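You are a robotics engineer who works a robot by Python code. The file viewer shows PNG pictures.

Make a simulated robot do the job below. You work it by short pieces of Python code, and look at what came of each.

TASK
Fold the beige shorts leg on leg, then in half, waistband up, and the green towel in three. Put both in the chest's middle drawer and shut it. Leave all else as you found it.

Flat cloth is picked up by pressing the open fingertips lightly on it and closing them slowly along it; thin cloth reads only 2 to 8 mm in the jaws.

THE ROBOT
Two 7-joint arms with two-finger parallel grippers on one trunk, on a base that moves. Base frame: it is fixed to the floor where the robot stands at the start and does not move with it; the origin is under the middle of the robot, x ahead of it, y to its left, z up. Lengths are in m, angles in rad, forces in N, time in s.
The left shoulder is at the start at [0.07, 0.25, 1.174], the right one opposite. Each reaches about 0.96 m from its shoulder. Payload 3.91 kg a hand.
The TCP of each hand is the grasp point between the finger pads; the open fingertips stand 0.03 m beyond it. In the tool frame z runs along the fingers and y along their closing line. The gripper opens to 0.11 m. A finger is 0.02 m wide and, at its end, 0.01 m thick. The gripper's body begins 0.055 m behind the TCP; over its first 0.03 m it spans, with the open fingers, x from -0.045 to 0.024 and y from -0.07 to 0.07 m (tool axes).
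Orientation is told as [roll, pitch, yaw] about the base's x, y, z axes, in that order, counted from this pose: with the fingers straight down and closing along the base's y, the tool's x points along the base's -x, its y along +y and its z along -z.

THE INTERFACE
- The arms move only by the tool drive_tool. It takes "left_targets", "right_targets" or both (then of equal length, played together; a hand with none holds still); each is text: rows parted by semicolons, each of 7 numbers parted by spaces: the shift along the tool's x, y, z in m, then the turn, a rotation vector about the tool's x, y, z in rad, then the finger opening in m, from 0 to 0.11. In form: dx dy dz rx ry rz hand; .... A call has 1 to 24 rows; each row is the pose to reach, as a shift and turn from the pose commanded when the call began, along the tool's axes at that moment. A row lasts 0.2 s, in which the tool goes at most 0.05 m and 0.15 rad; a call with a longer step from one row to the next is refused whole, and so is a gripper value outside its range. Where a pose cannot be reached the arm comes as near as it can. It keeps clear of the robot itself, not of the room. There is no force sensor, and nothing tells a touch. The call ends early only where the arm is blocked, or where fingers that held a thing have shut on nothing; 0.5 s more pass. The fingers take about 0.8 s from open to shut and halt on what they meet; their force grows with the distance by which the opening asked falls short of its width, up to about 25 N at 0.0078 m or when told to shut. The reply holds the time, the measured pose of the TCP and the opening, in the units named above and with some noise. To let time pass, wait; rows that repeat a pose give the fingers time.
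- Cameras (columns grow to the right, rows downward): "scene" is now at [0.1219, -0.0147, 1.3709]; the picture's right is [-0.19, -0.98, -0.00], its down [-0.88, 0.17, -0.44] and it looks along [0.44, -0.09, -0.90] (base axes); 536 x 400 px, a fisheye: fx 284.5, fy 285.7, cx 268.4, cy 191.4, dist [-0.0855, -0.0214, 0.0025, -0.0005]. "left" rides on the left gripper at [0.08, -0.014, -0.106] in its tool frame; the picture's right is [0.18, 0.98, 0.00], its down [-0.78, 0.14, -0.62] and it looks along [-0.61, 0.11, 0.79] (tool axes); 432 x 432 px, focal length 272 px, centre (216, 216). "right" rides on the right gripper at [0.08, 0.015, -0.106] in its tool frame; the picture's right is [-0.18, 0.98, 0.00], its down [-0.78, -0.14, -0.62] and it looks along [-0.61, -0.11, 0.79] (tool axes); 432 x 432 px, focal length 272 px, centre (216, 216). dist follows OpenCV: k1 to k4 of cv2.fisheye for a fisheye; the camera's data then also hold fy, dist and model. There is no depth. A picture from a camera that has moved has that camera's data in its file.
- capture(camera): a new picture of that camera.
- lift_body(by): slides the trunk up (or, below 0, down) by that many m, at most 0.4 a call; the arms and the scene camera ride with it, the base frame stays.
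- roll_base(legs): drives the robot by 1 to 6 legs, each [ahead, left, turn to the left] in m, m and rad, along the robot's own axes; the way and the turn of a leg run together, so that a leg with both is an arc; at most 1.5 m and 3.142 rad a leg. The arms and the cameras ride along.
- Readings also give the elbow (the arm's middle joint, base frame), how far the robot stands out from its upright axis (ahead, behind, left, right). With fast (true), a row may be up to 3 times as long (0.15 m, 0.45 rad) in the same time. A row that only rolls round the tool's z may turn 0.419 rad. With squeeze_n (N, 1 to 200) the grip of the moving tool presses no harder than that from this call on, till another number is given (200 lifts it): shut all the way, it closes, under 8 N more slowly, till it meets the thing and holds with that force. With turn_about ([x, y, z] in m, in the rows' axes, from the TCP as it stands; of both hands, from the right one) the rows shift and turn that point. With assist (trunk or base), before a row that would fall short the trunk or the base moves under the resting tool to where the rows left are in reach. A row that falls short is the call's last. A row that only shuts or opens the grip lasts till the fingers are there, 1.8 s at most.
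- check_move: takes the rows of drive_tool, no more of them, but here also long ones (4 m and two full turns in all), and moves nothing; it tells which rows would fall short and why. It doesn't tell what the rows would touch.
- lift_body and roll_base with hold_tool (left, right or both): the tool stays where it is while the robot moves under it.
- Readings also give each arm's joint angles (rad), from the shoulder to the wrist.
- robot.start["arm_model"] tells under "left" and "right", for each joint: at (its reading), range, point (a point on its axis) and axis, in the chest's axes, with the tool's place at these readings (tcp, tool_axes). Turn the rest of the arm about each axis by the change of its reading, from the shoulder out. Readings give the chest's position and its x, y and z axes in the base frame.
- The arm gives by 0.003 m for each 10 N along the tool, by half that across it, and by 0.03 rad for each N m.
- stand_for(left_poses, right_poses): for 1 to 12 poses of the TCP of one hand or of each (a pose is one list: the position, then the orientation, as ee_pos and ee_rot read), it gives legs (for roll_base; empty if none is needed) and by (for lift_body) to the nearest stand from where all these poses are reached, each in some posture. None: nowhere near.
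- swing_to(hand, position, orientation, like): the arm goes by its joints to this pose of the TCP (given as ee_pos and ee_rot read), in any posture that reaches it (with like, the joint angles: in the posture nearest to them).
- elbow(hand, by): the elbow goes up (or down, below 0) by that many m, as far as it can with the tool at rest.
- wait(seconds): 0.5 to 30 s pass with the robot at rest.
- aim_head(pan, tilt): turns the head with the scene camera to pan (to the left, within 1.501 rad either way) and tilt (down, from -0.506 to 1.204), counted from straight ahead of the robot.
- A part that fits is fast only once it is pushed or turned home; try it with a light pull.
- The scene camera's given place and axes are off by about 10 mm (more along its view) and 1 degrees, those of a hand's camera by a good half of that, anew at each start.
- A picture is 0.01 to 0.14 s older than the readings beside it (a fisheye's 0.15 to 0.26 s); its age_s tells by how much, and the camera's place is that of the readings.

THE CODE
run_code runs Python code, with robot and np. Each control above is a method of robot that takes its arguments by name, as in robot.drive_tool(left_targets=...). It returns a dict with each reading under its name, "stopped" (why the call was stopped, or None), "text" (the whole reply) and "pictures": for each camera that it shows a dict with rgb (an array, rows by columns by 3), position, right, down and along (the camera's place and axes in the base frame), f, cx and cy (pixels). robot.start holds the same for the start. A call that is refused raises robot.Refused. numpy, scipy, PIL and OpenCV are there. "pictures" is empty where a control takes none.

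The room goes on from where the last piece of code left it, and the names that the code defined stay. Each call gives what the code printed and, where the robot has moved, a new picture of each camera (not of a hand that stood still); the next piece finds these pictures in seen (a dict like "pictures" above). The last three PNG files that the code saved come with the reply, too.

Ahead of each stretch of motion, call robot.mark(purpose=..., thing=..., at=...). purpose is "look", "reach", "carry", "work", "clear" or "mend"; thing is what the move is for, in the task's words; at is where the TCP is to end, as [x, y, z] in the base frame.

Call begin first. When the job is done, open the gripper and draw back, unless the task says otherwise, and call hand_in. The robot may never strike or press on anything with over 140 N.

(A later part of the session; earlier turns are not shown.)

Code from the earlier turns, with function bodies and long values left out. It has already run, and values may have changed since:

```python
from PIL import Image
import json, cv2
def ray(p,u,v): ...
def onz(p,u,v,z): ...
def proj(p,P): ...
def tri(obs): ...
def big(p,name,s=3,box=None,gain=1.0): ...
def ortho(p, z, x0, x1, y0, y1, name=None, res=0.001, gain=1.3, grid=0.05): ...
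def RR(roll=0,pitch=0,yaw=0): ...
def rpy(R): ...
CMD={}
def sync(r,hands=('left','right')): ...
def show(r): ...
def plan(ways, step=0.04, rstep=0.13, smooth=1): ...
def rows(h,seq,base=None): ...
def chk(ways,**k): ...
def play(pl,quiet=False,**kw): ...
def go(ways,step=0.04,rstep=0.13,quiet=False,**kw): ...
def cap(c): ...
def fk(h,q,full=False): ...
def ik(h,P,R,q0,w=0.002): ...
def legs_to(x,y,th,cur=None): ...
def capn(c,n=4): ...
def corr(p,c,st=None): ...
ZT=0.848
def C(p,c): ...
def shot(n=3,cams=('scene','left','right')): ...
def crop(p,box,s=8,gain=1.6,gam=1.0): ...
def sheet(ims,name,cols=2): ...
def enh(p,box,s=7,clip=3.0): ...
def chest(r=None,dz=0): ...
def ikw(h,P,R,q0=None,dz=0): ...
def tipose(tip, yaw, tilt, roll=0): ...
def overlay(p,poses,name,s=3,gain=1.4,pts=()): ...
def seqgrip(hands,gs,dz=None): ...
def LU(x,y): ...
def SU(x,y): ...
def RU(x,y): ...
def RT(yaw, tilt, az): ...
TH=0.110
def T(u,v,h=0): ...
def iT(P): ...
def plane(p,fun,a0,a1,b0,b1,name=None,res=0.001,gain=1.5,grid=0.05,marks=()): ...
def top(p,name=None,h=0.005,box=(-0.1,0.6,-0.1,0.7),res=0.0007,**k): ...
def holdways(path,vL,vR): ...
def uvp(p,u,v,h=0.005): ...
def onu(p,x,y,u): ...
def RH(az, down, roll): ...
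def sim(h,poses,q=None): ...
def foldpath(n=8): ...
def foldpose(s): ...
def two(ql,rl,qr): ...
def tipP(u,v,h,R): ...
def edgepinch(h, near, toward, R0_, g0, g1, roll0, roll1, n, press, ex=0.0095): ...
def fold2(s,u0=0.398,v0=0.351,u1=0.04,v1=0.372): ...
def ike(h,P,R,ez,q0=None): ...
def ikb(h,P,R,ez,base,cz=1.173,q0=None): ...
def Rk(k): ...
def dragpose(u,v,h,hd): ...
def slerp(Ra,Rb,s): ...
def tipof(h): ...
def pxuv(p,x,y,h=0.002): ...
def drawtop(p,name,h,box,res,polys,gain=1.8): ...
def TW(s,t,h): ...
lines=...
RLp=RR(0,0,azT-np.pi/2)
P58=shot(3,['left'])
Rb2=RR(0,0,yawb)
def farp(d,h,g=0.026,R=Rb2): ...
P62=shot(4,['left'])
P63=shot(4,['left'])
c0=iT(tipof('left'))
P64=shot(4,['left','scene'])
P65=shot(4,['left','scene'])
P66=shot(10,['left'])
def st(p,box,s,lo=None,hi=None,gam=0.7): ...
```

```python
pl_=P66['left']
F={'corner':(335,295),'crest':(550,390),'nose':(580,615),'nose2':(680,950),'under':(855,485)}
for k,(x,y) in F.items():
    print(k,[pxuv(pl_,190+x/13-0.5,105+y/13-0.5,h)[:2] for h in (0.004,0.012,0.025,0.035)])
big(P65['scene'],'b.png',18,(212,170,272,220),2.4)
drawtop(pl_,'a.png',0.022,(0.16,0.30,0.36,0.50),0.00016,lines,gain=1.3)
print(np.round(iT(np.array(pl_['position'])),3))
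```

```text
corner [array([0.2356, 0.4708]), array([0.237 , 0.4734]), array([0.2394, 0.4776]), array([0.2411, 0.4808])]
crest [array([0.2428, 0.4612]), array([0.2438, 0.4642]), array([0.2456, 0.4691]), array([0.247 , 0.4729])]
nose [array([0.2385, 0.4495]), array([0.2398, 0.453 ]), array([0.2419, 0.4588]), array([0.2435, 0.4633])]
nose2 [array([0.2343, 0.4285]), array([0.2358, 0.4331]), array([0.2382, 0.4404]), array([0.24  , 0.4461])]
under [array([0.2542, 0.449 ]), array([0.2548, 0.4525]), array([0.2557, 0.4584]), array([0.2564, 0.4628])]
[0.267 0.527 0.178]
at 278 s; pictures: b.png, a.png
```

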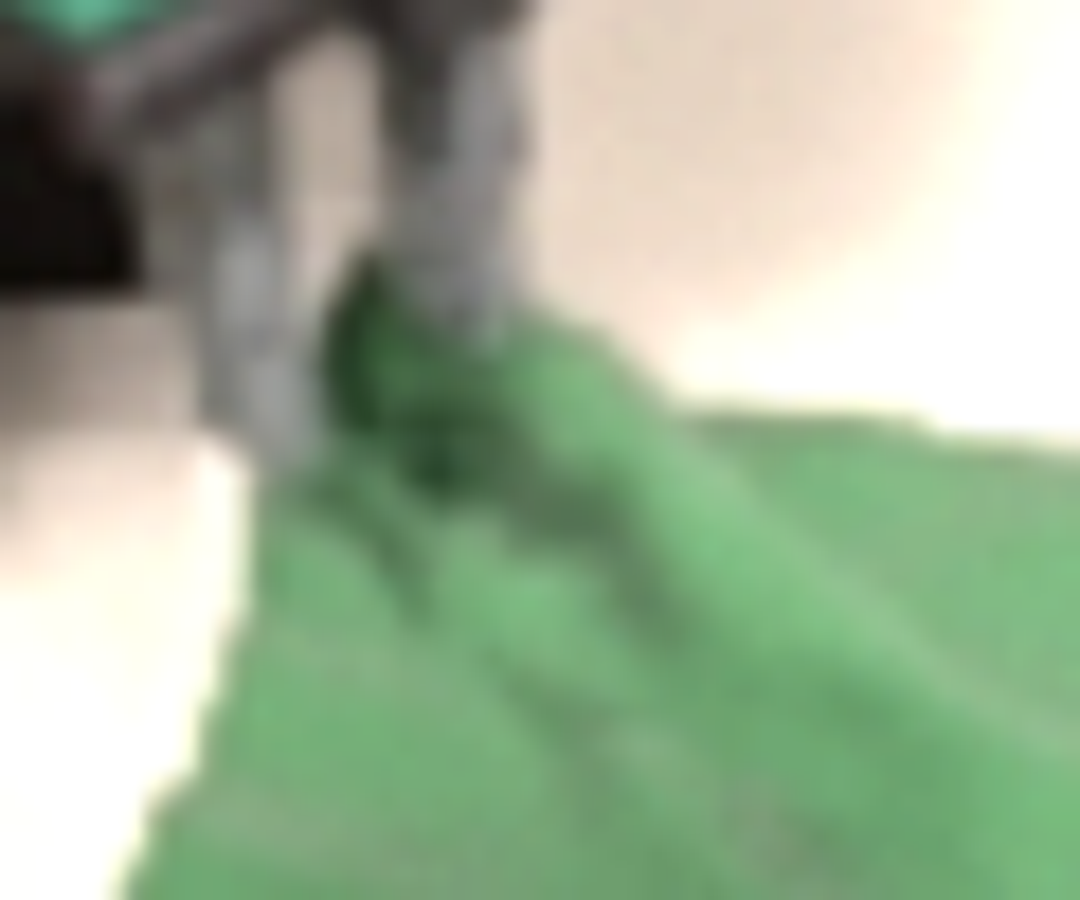

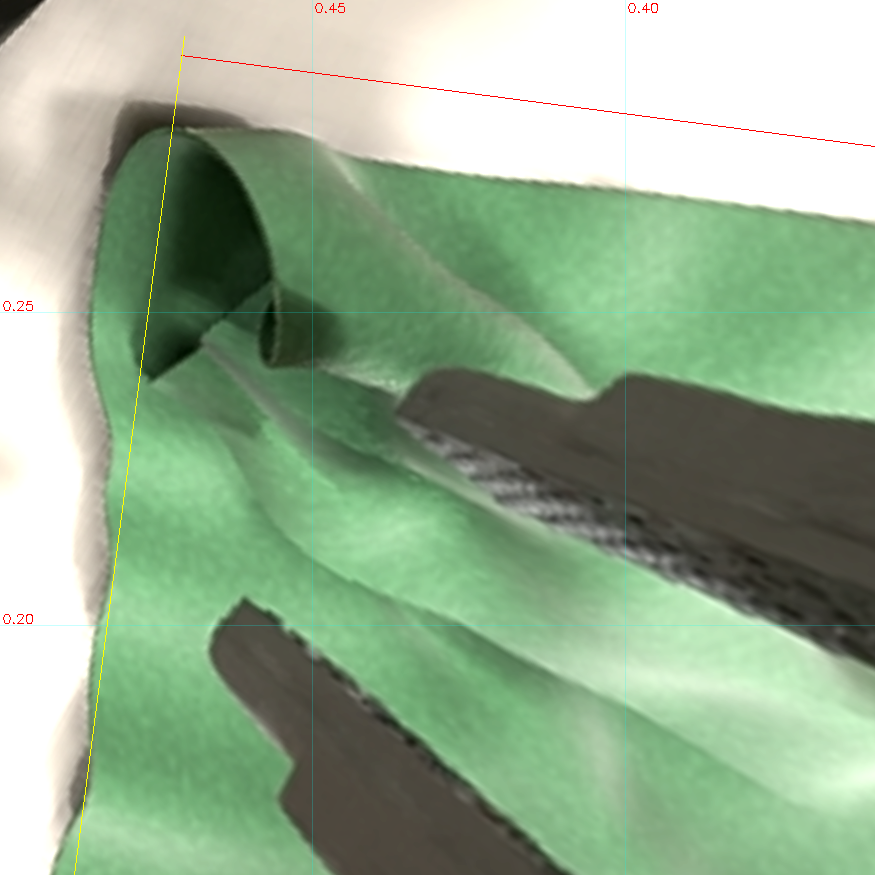

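```python
Rb3=RR(0,0,-1.75)
robot.mark(purpose='mend',thing='green towel',at=[float(x) for x in tipP(0.244,0.447,0.017,Rb3)])
go({'left':[(tipP(0.241,0.448,0.042,Rb3),Rb3,0.034),(tipP(0.244,0.447,0.017,Rb3),Rb3,0.034)]},step=0.014,quiet=True)
P67=shot(4,['left'])
play({'left':[(CMD['left'][0],Rb3,0.024),(CMD['left'][0],Rb3,0.014),(CMD['left'][0],Rb3,0.0)]})
P68=shot(4,['left'])
sheet([st(P67['left'],(150,110,290,230),6),st(P68['left'],(150,110,290,230),6)],'a.png')
```

```text
t 285.8 stopped None base [-0.2947, 0.4187, 0.098] chest z 1.166
  left [0.4544, 0.6575, 0.8951] [0.003, 0.002, -1.751] gap 0.0023 err mm [1.1 0.3 0.1] q [1.45, 0.337, -1.548, 0.948, 1.482, -1.484, -1.234]
  right [0.2559, 0.4196, 0.9682] [0.0, -0.004, 1.548] gap 0.036 err mm [ 0.8 -0.3  0.2] q [1.607, 0.449, -1.628, 1.787, 1.59, -1.518, -0.113]
at 286 s; pictures: scene, left, a.png
```

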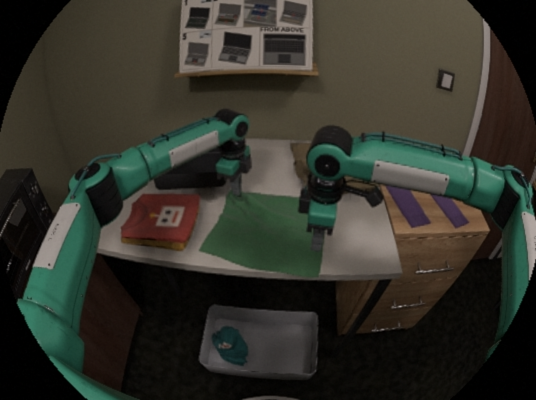

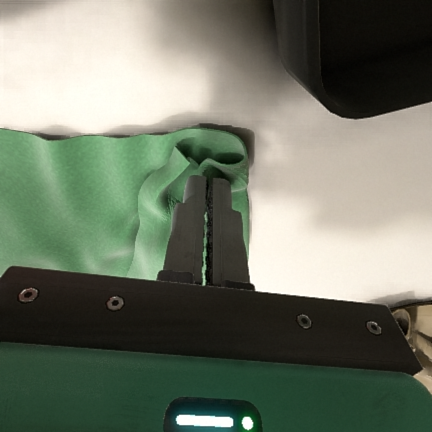

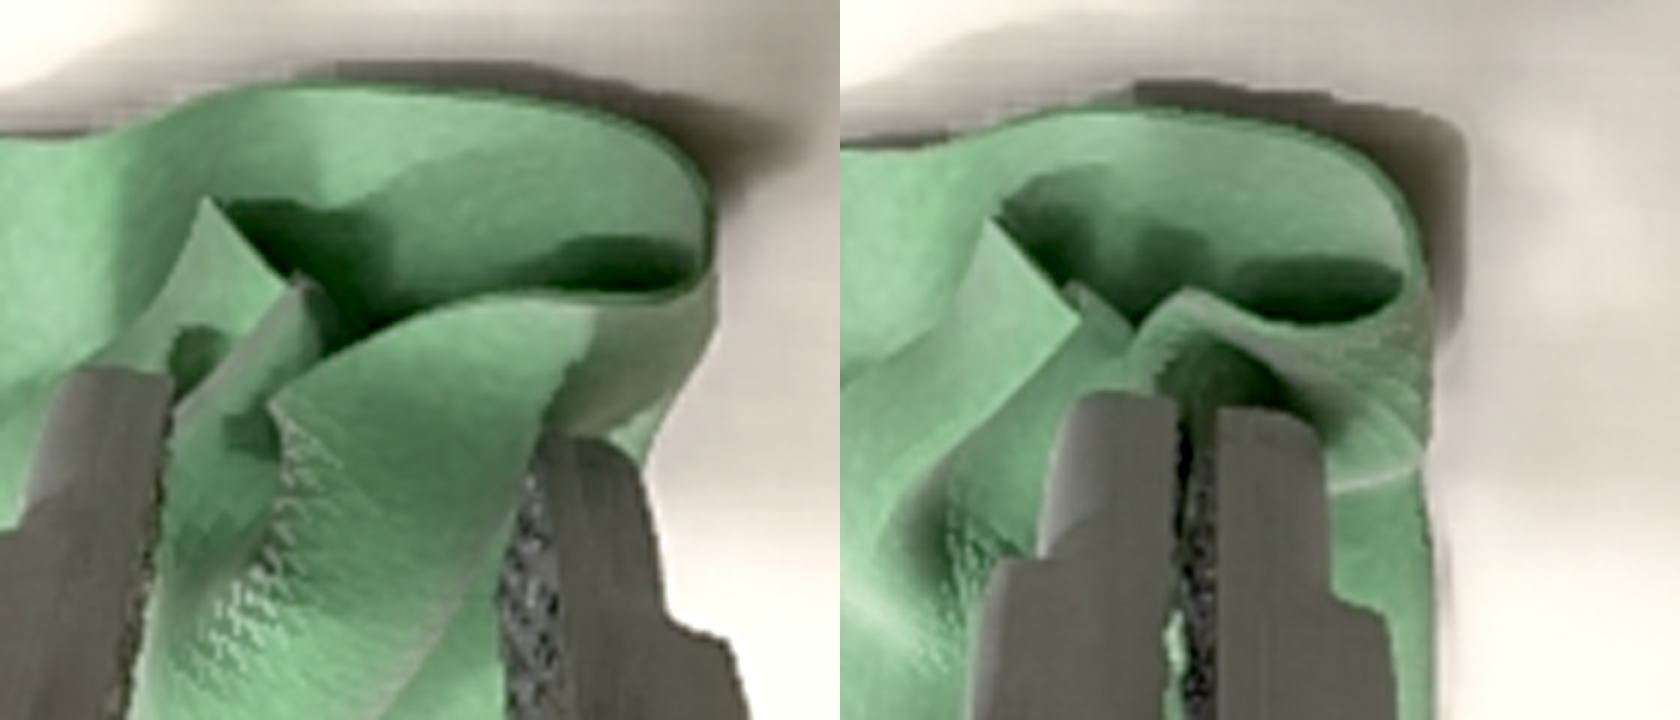

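```python
go({'left':[(tipP(0.244,0.447,0.057,Rb3),Rb3,0.0)]},step=0.014)
P69=shot(4,['left','scene'])
sheet([st(P69['left'],(130,70,310,250),5),crop(P69['scene'],(200,165,272,237),12.5,2.4)],'a.png')
```

```text
t 286.9 stopped None base [-0.2947, 0.4186, 0.098] chest z 1.1696
  left [0.4545, 0.6574, 0.9359] [0.003, 0.002, -1.751] gap 0.0023 err mm [1.2 0.2 0.9] q [1.496, 0.346, -1.532, 0.967, 1.501, -1.536, -1.225]
  right [0.2562, 0.4196, 0.969] [0.0, -0.004, 1.548] gap 0.036 err mm [ 1.1 -0.3  1. ] q [1.604, 0.449, -1.632, 1.787, 1.585, -1.515, -0.113]
at 288 s; pictures: scene, left, a.png
```

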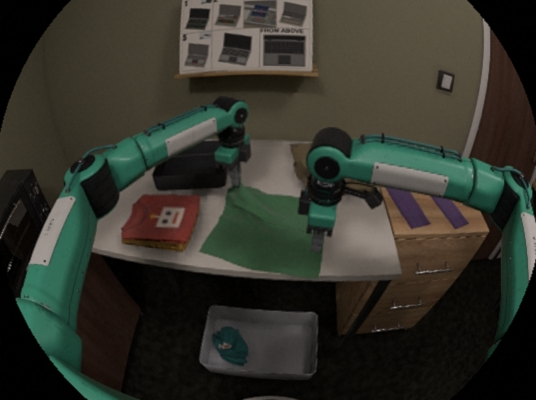

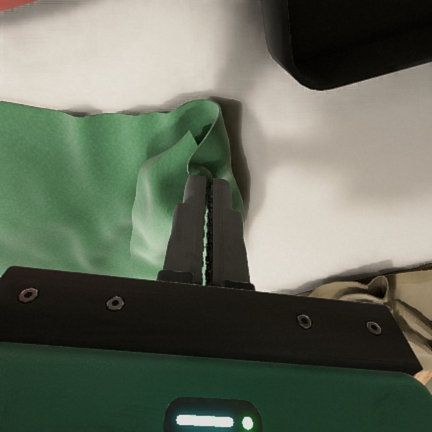

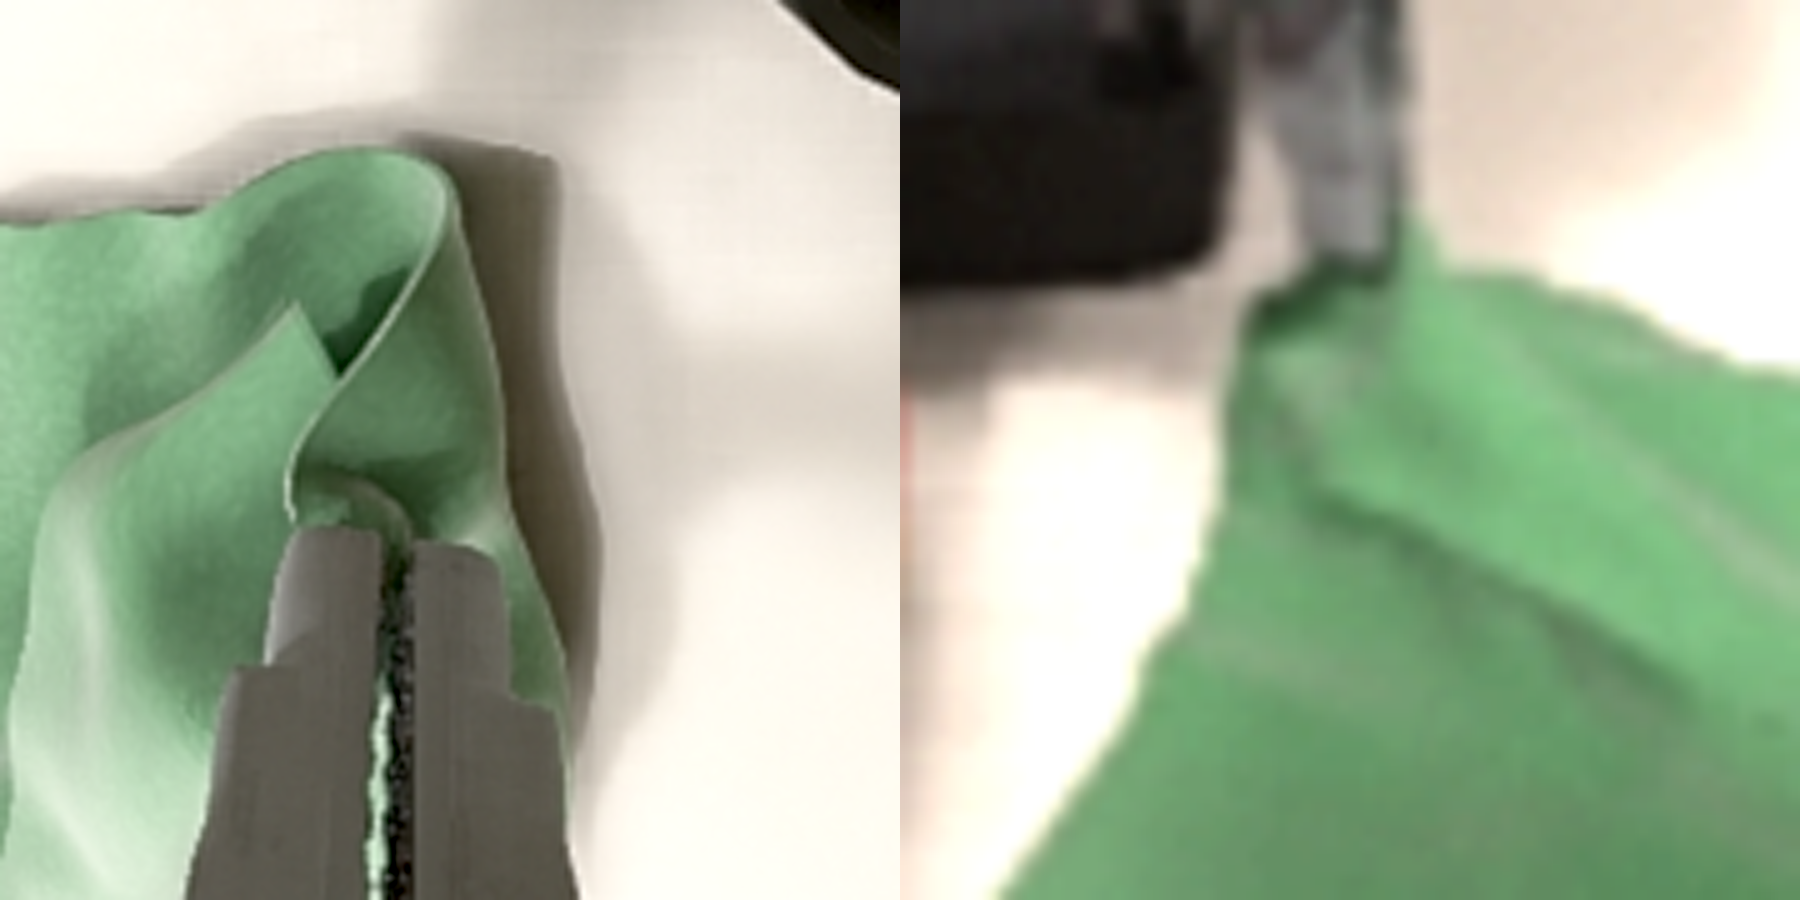

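```python
pl_,ps=P69['left'],P69['scene']
for h in (0.005,0.015,0.025,0.035):
    X=onz(pl_,188.5,130.5,ZT+h); print(h,np.round(iT(X),3),np.round((proj(ps,X)+0.5-[200,165])*12.5))
for h in (0.005,0.015,0.025,0.035):
    X=onz(pl_,140,167,ZT+h); print('edge',h,np.round(iT(X),3),np.round((proj(ps,X)+0.5-[200,165])*12.5))
st(pl_,(150,85,250,185),10).save('a.png')
drawtop(ps,'b.png',0.004,(-0.06,0.36,0.10,0.58),0.0005,lines,gain=1.8)
```

```text
0.005 [0.235 0.464 0.005] [389. 441.]
0.015 [0.237 0.467 0.015] [370. 404.]
0.025 [0.238 0.471 0.025] [352. 366.]
0.035 [0.24  0.475 0.035] [333. 328.]
edge 0.005 [0.194 0.441 0.005] [457. 571.]
edge 0.015 [0.197 0.445 0.015] [434. 526.]
edge 0.025 [0.201 0.45  0.025] [411. 480.]
edge 0.035 [0.205 0.455 0.035] [388. 434.]
at 288 s; pictures: a.png, b.png
```

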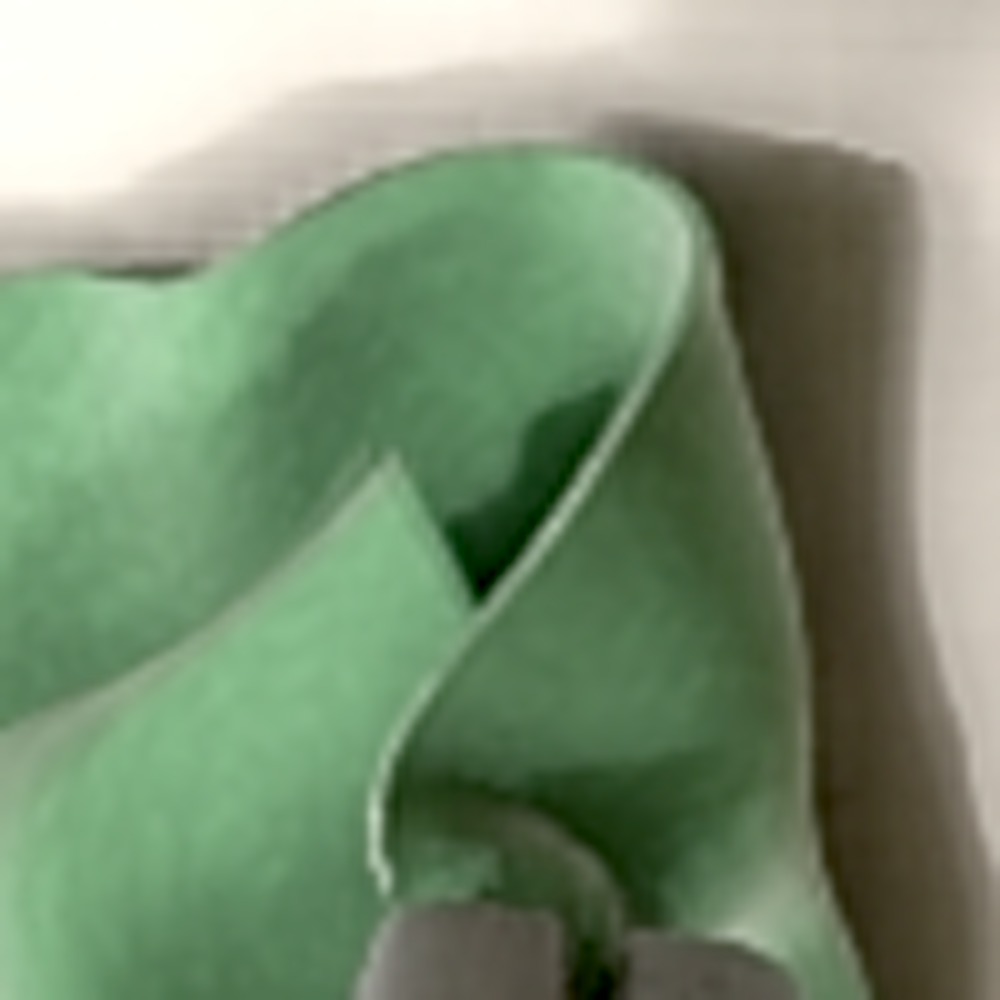

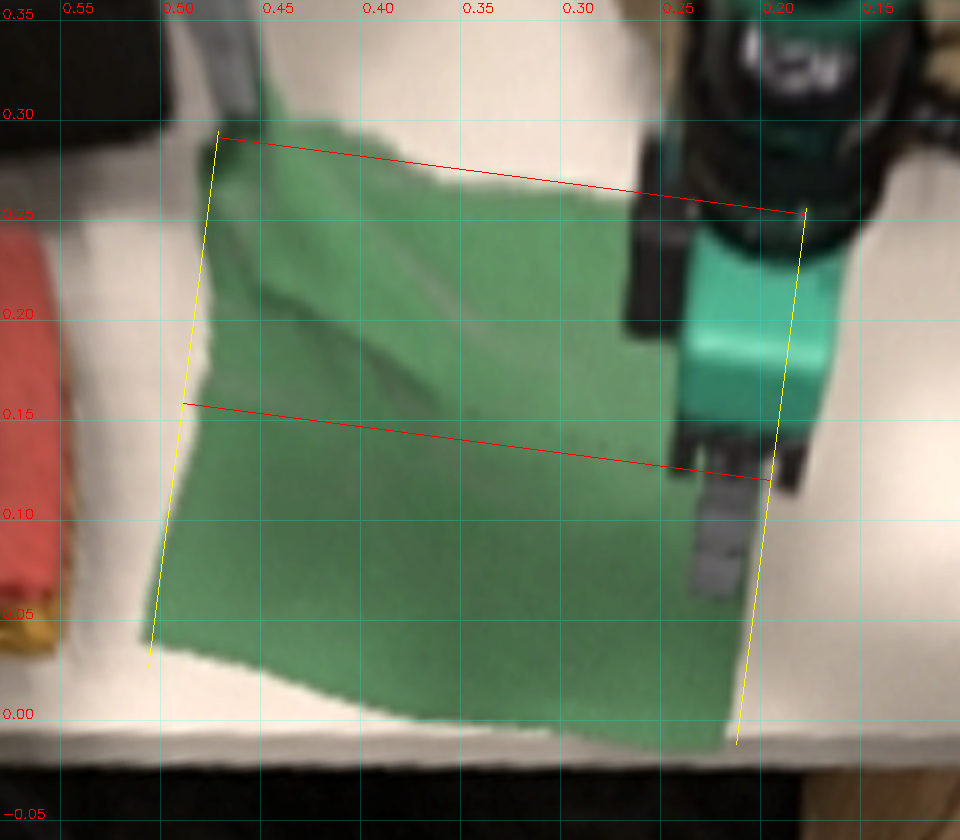

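```python
go({'left':[(tipP(0.225,0.450,0.080,Rb3),Rb3,0.0),(tipP(0.195,0.456,0.088,Rb3),Rb3,0.0)]},step=0.016)
P70=shot(4,['left','scene'])
sheet([st(P70['left'],(130,70,310,250),5),crop(P70['scene'],(195,165,267,237),12.5,2.4)],'a.png')
```

```text
t 288.9 stopped None base [-0.2947, 0.4187, 0.098] chest z 1.1695
  left [0.4044, 0.6614, 0.9668] [0.003, 0.0, -1.749] gap 0.0023 err mm [0.8 0.6 0.8] q [1.531, 0.48, -1.524, 1.244, 1.524, -1.58, -1.086]
  right [0.2559, 0.42, 0.9685] [0.0, -0.004, 1.548] gap 0.036 err mm [0.8 0.1 0.5] q [1.602, 0.449, -1.632, 1.785, 1.585, -1.513, -0.113]
at 289 s; pictures: scene, left, a.png
```

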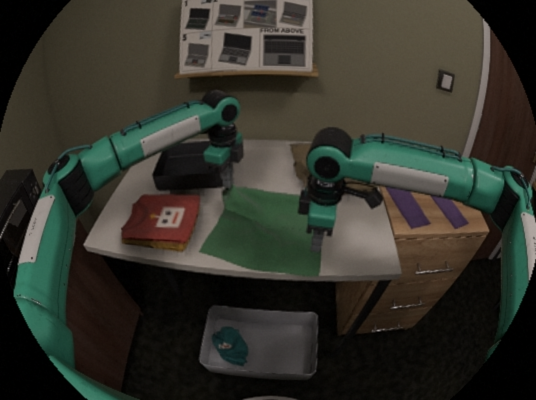

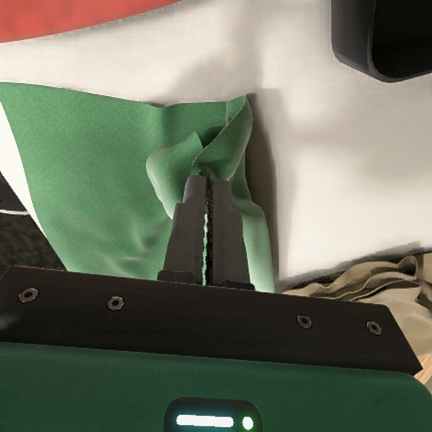

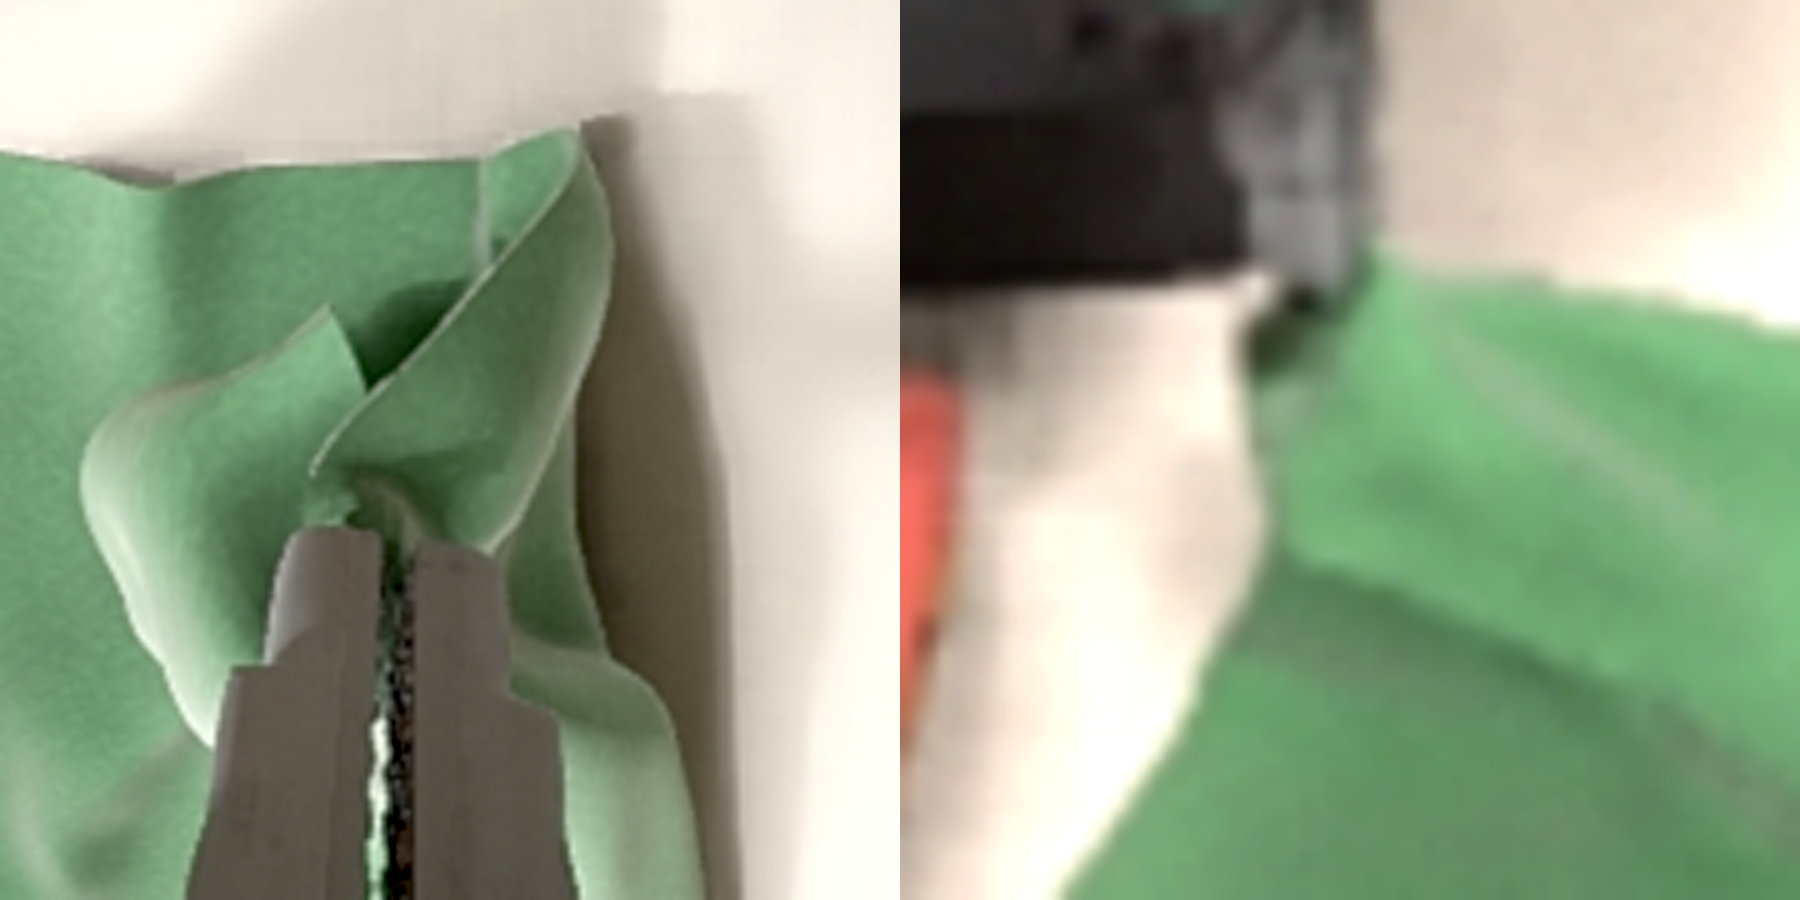

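```python
Rb4=RT(-1.35,0.5,np.pi+TH-0.1)
W=[(tipP(0.152,0.464,0.068,Rb4),Rb4,0.0)]
c=chk({'left':W},step=0.016,rstep=0.12)
go({'left':W},step=0.016,rstep=0.12)
P71=shot(4,['left','scene'])
sheet([st(P71['left'],(100,60,320,280),4),crop(P71['scene'],(190,170,270,250),11,2.4)],'a.png')
```

```text
6 rows: every row is in reach
t 291.1 stopped None base [-0.2947, 0.4186, 0.098] chest z 1.1637
  left [0.3752, 0.6645, 0.9433] [-0.487, 0.103, -1.375] gap 0.0023 err mm [0.9 0.4 1. ] q [1.517, 0.318, -1.609, 0.885, 1.799, -1.932, -0.843]
  right [0.256, 0.4199, 0.9688] [0.0, -0.004, 1.548] gap 0.036 err mm [0.9 0.  0.8] q [1.611, 0.45, -1.627, 1.787, 1.593, -1.52, -0.113]
at 291 s; pictures: scene, left, a.png
```

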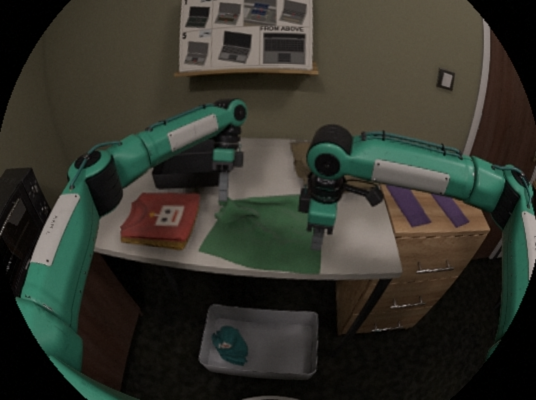

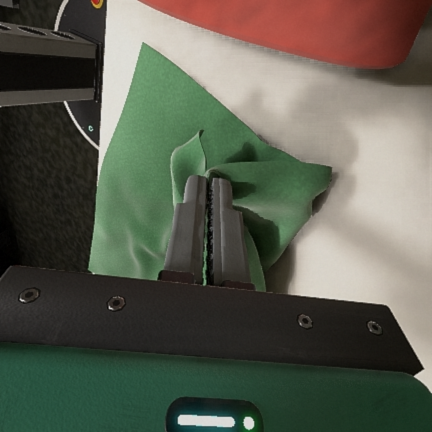

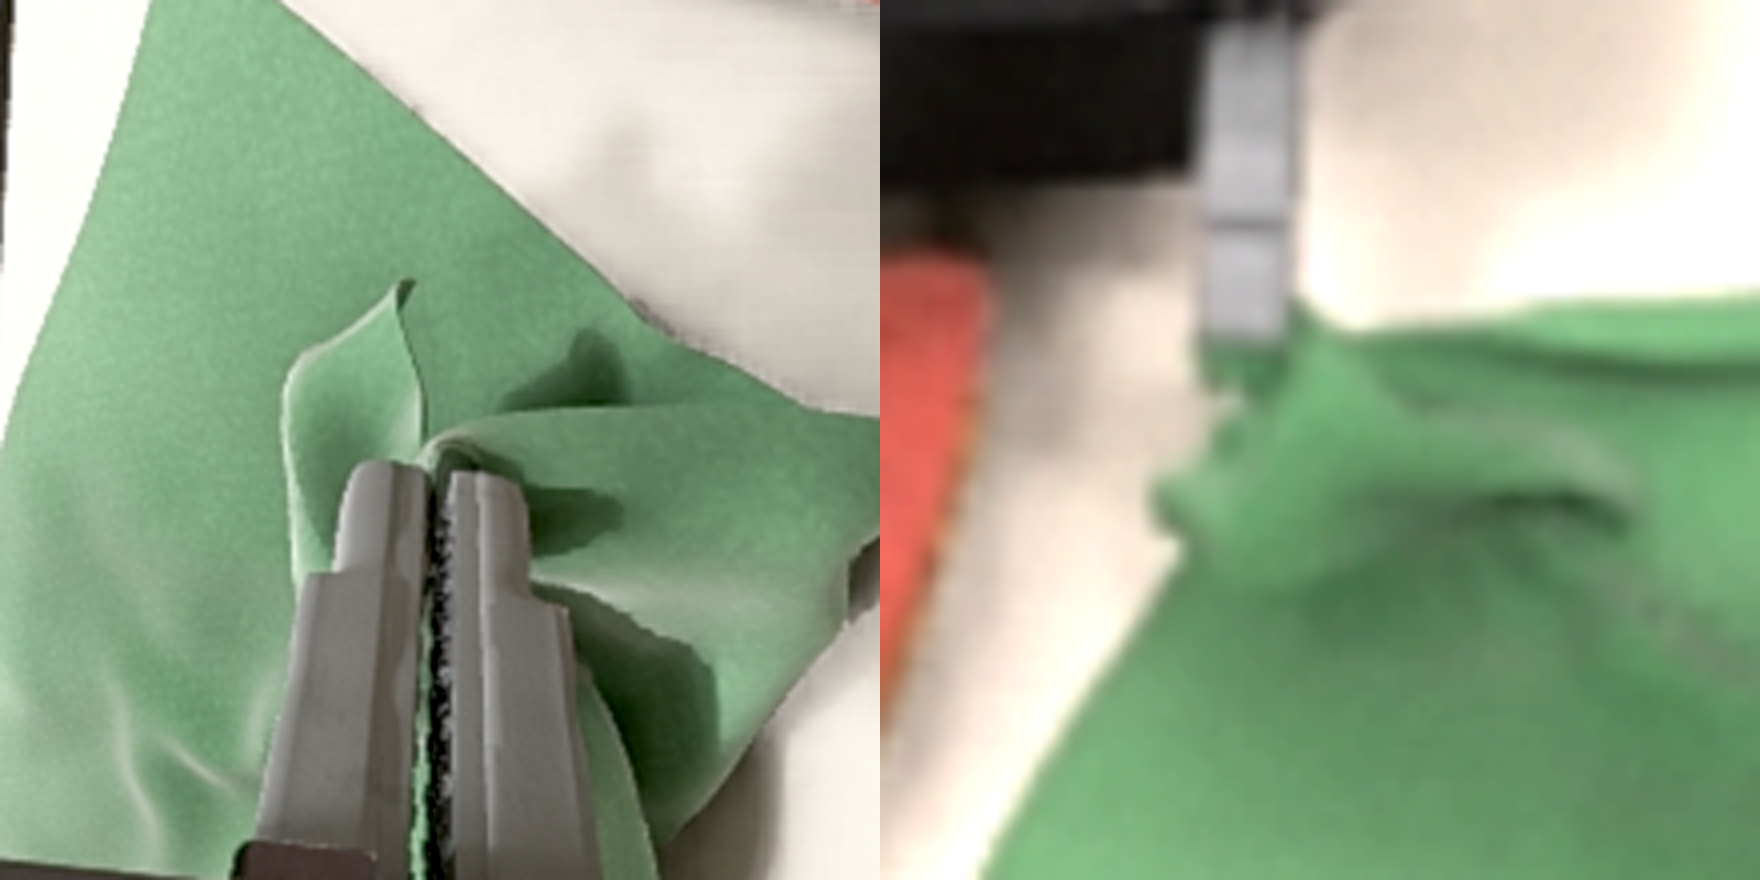

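```python
X,e=tri([(P71['left'],201.5,130),(P71['scene'],214.8,215)]); print(np.round(iT(X),3),e,np.linalg.norm(X-tipof('left')))
Rb5=RT(-1.45,0.45,np.pi+TH-0.1)
W=[(tipP(0.160,0.465,0.042,Rb4),Rb4,0.0),(tipP(0.185,0.463,0.030,Rb5),Rb5,0.0),(tipP(0.208,0.460,0.019,Rb5),Rb5,0.0)]
c=chk({'left':W},step=0.014)
if 'short' not in c['text']:
    go({'left':W},step=0.013)
    P72=shot(4,['left','scene'])
    sheet([st(P72['left'],(100,60,360,280),3),crop(P72['scene'],(190,170,290,250),8,2.4)],'a.png')
    drawtop(P72['scene'],'b.png',0.004,(-0.06,0.36,0.10,0.58),0.0005,lines,gain=1.8)
```

```text
[0.128 0.483 0.04 ] [array([0.2, 2.7]), array([-0.6,  0.2])] 0.041311798895226126
6 rows: every row is in reach
t 293.1 stopped None base [-0.2947, 0.4187, 0.098] chest z 1.1638
  left [0.4323, 0.6668, 0.8948] [-0.445, 0.054, -1.461] gap 0.0023 err mm [3.2 0.5 0.8] q [1.457, 0.056, -1.634, 0.333, 1.679, -1.878, -1.26]
  right [0.256, 0.4198, 0.9685] [0.0, -0.004, 1.548] gap 0.036 err mm [ 0.9 -0.1  0.5] q [1.611, 0.449, -1.627, 1.787, 1.593, -1.52, -0.113]
at 293 s; pictures: scene, left, a.png, b.png
```

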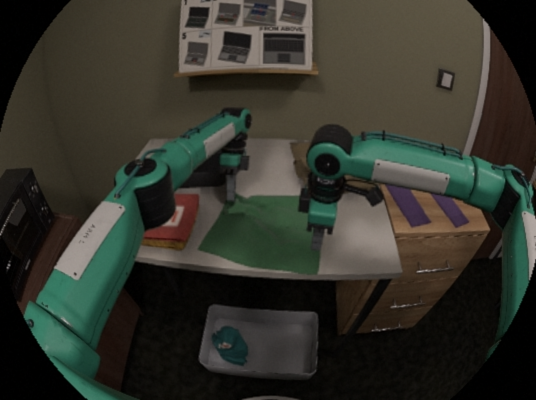

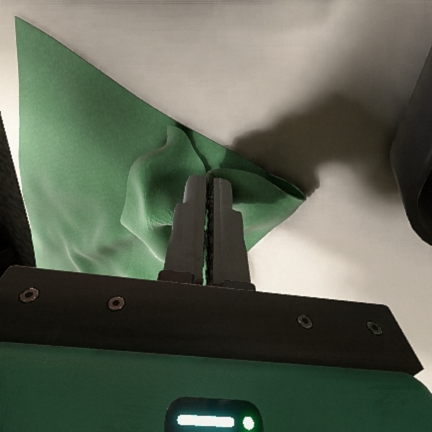

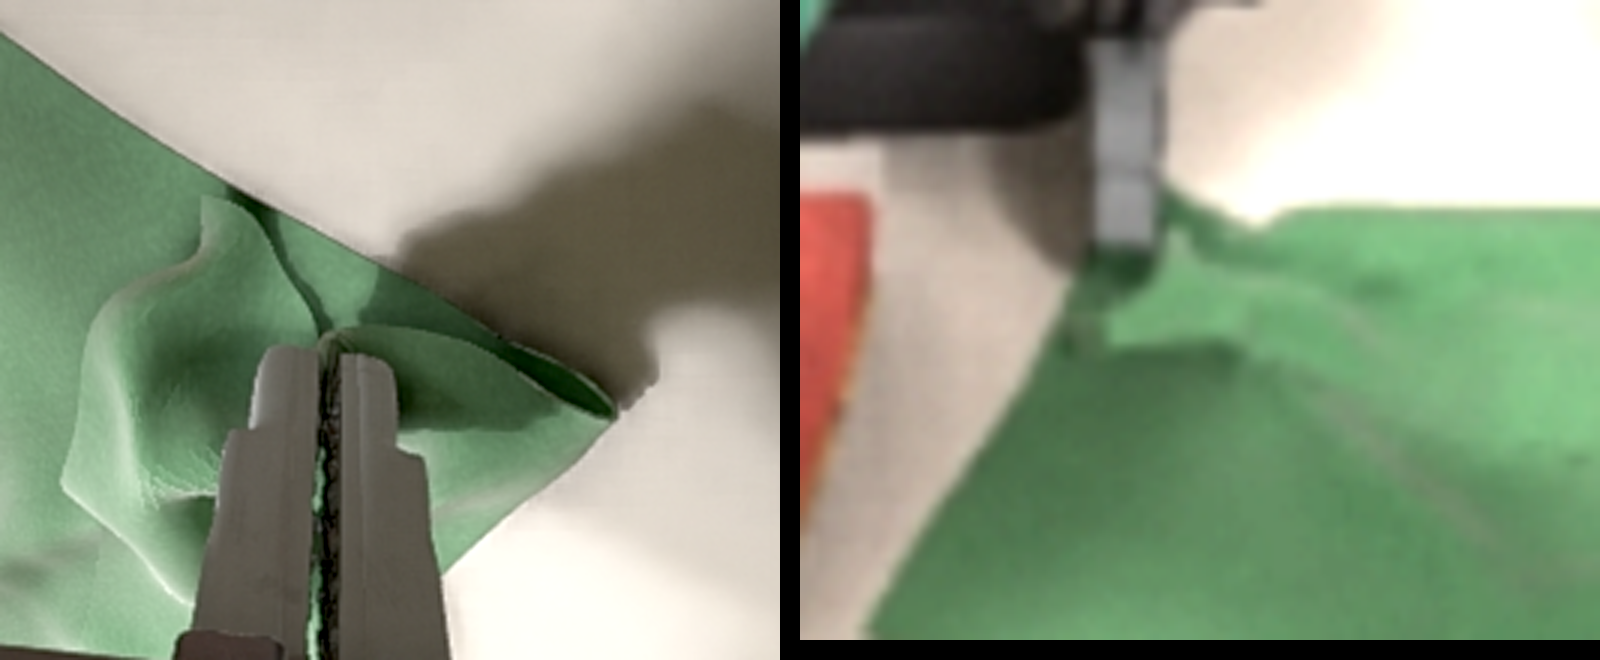

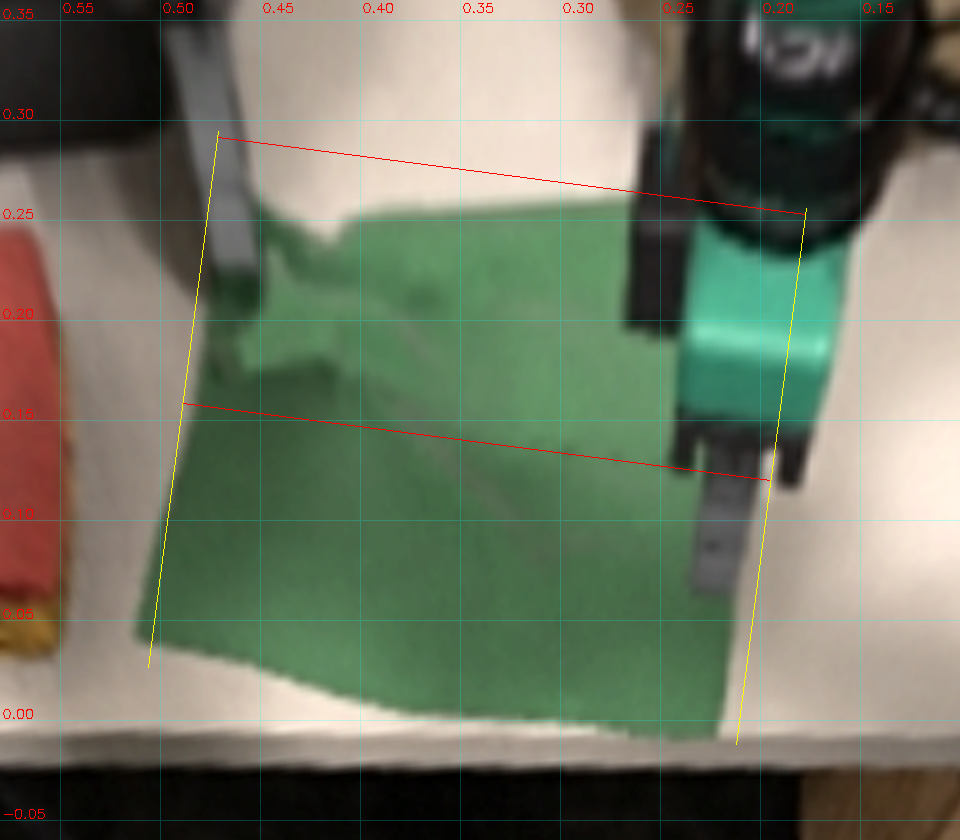

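```python
drawtop(P72['left'],'a.png',0.005,(0.02,0.32,0.28,0.56),0.0003,lines,gain=1.4)
Pr=shot(4,['right'])['right']
drawtop(Pr,'b.png',0.003,(-0.05,0.30,0.15,0.45),0.0004,lines,gain=1.8)
st(P72['left'],(100,90,330,290),5).save('c.png')
```

```text
at 293 s; pictures: a.png, b.png, c.png
```

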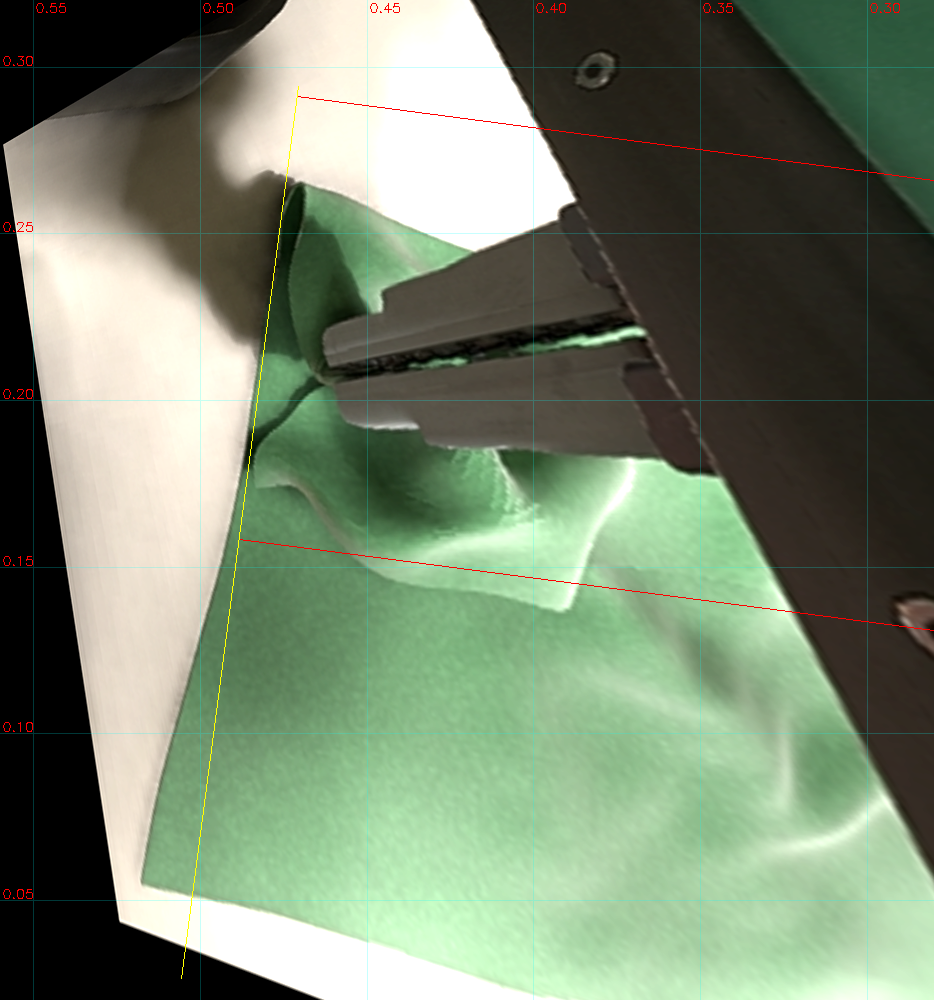

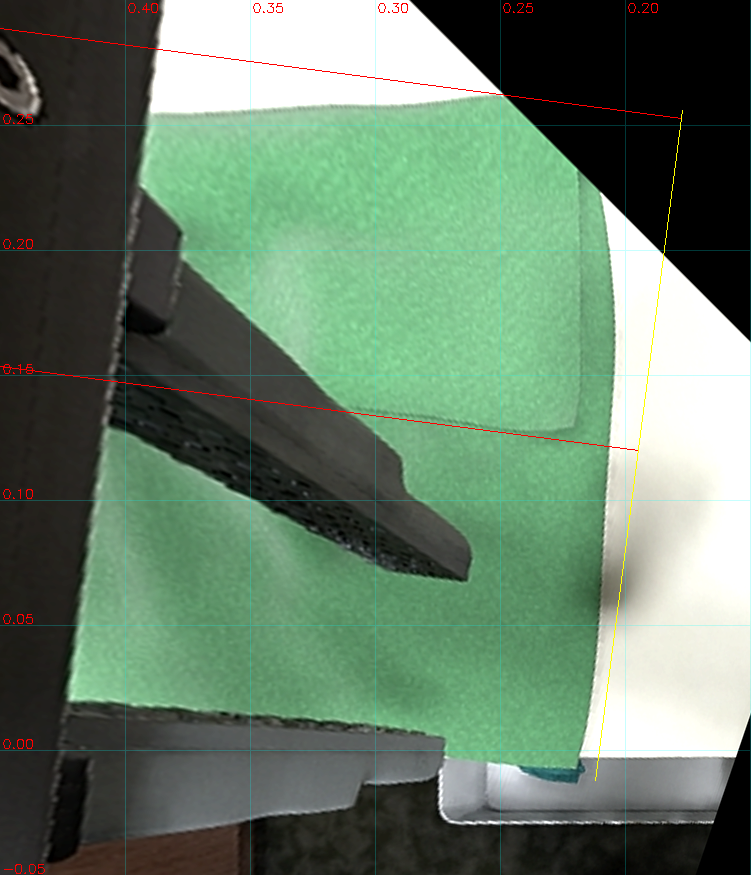

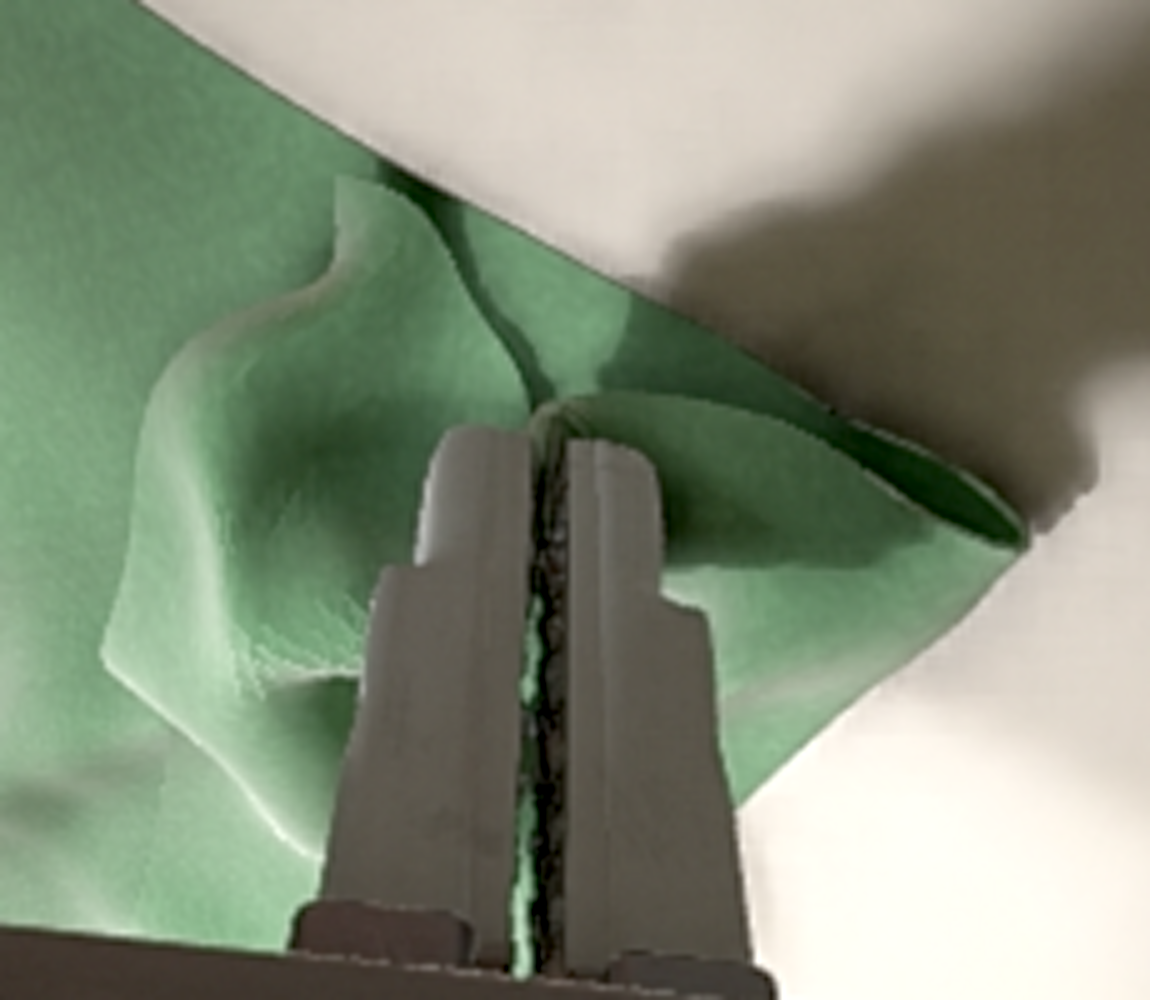

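```python
Rb6=RT(-1.5,0.3,np.pi+TH-0.1)
go({'left':[(tipP(0.204,0.474,0.014,Rb6),Rb6,0.0)]},step=0.012,quiet=True)
robot.mark(purpose='reach',thing='green towel',at=[float(x) for x in tipP(0.06,0.485,0.03,RLp)])
play({'left':[(CMD['left'][0],Rb6,0.024)]},quiet=True)
go({'left':[(tipP(0.204,0.476,0.045,Rb6),Rb6,0.028),(tipP(0.15,0.48,0.085,RLp),RLp,0.036),(tipP(0.075,0.485,0.095,RLp),RLp,0.036)]},step=[0.02,0.035,0.035])
P73=shot(4)
drawtop(P73['scene'],'a.png',0.004,(-0.06,0.36,0.10,0.58),0.0005,lines,gain=1.8)
st(P73['left'],(130,70,432,310),4).save('b.png')
```

```text
t 297.7 stopped None base [-0.2947, 0.4187, 0.098] chest z 1.166
  left [0.2812, 0.6772, 0.974] [-0.002, 0.0, -1.591] gap 0.0345 err mm [0.1 0.8 1. ] q [1.576, 0.738, -1.576, 1.742, 1.571, -1.567, -0.686]
  right [0.2561, 0.4203, 0.9684] [0.0, -0.004, 1.548] gap 0.036 err mm [1.  0.4 0.4] q [1.607, 0.449, -1.628, 1.785, 1.59, -1.518, -0.115]
at 298 s; pictures: scene, left, a.png, b.png
```

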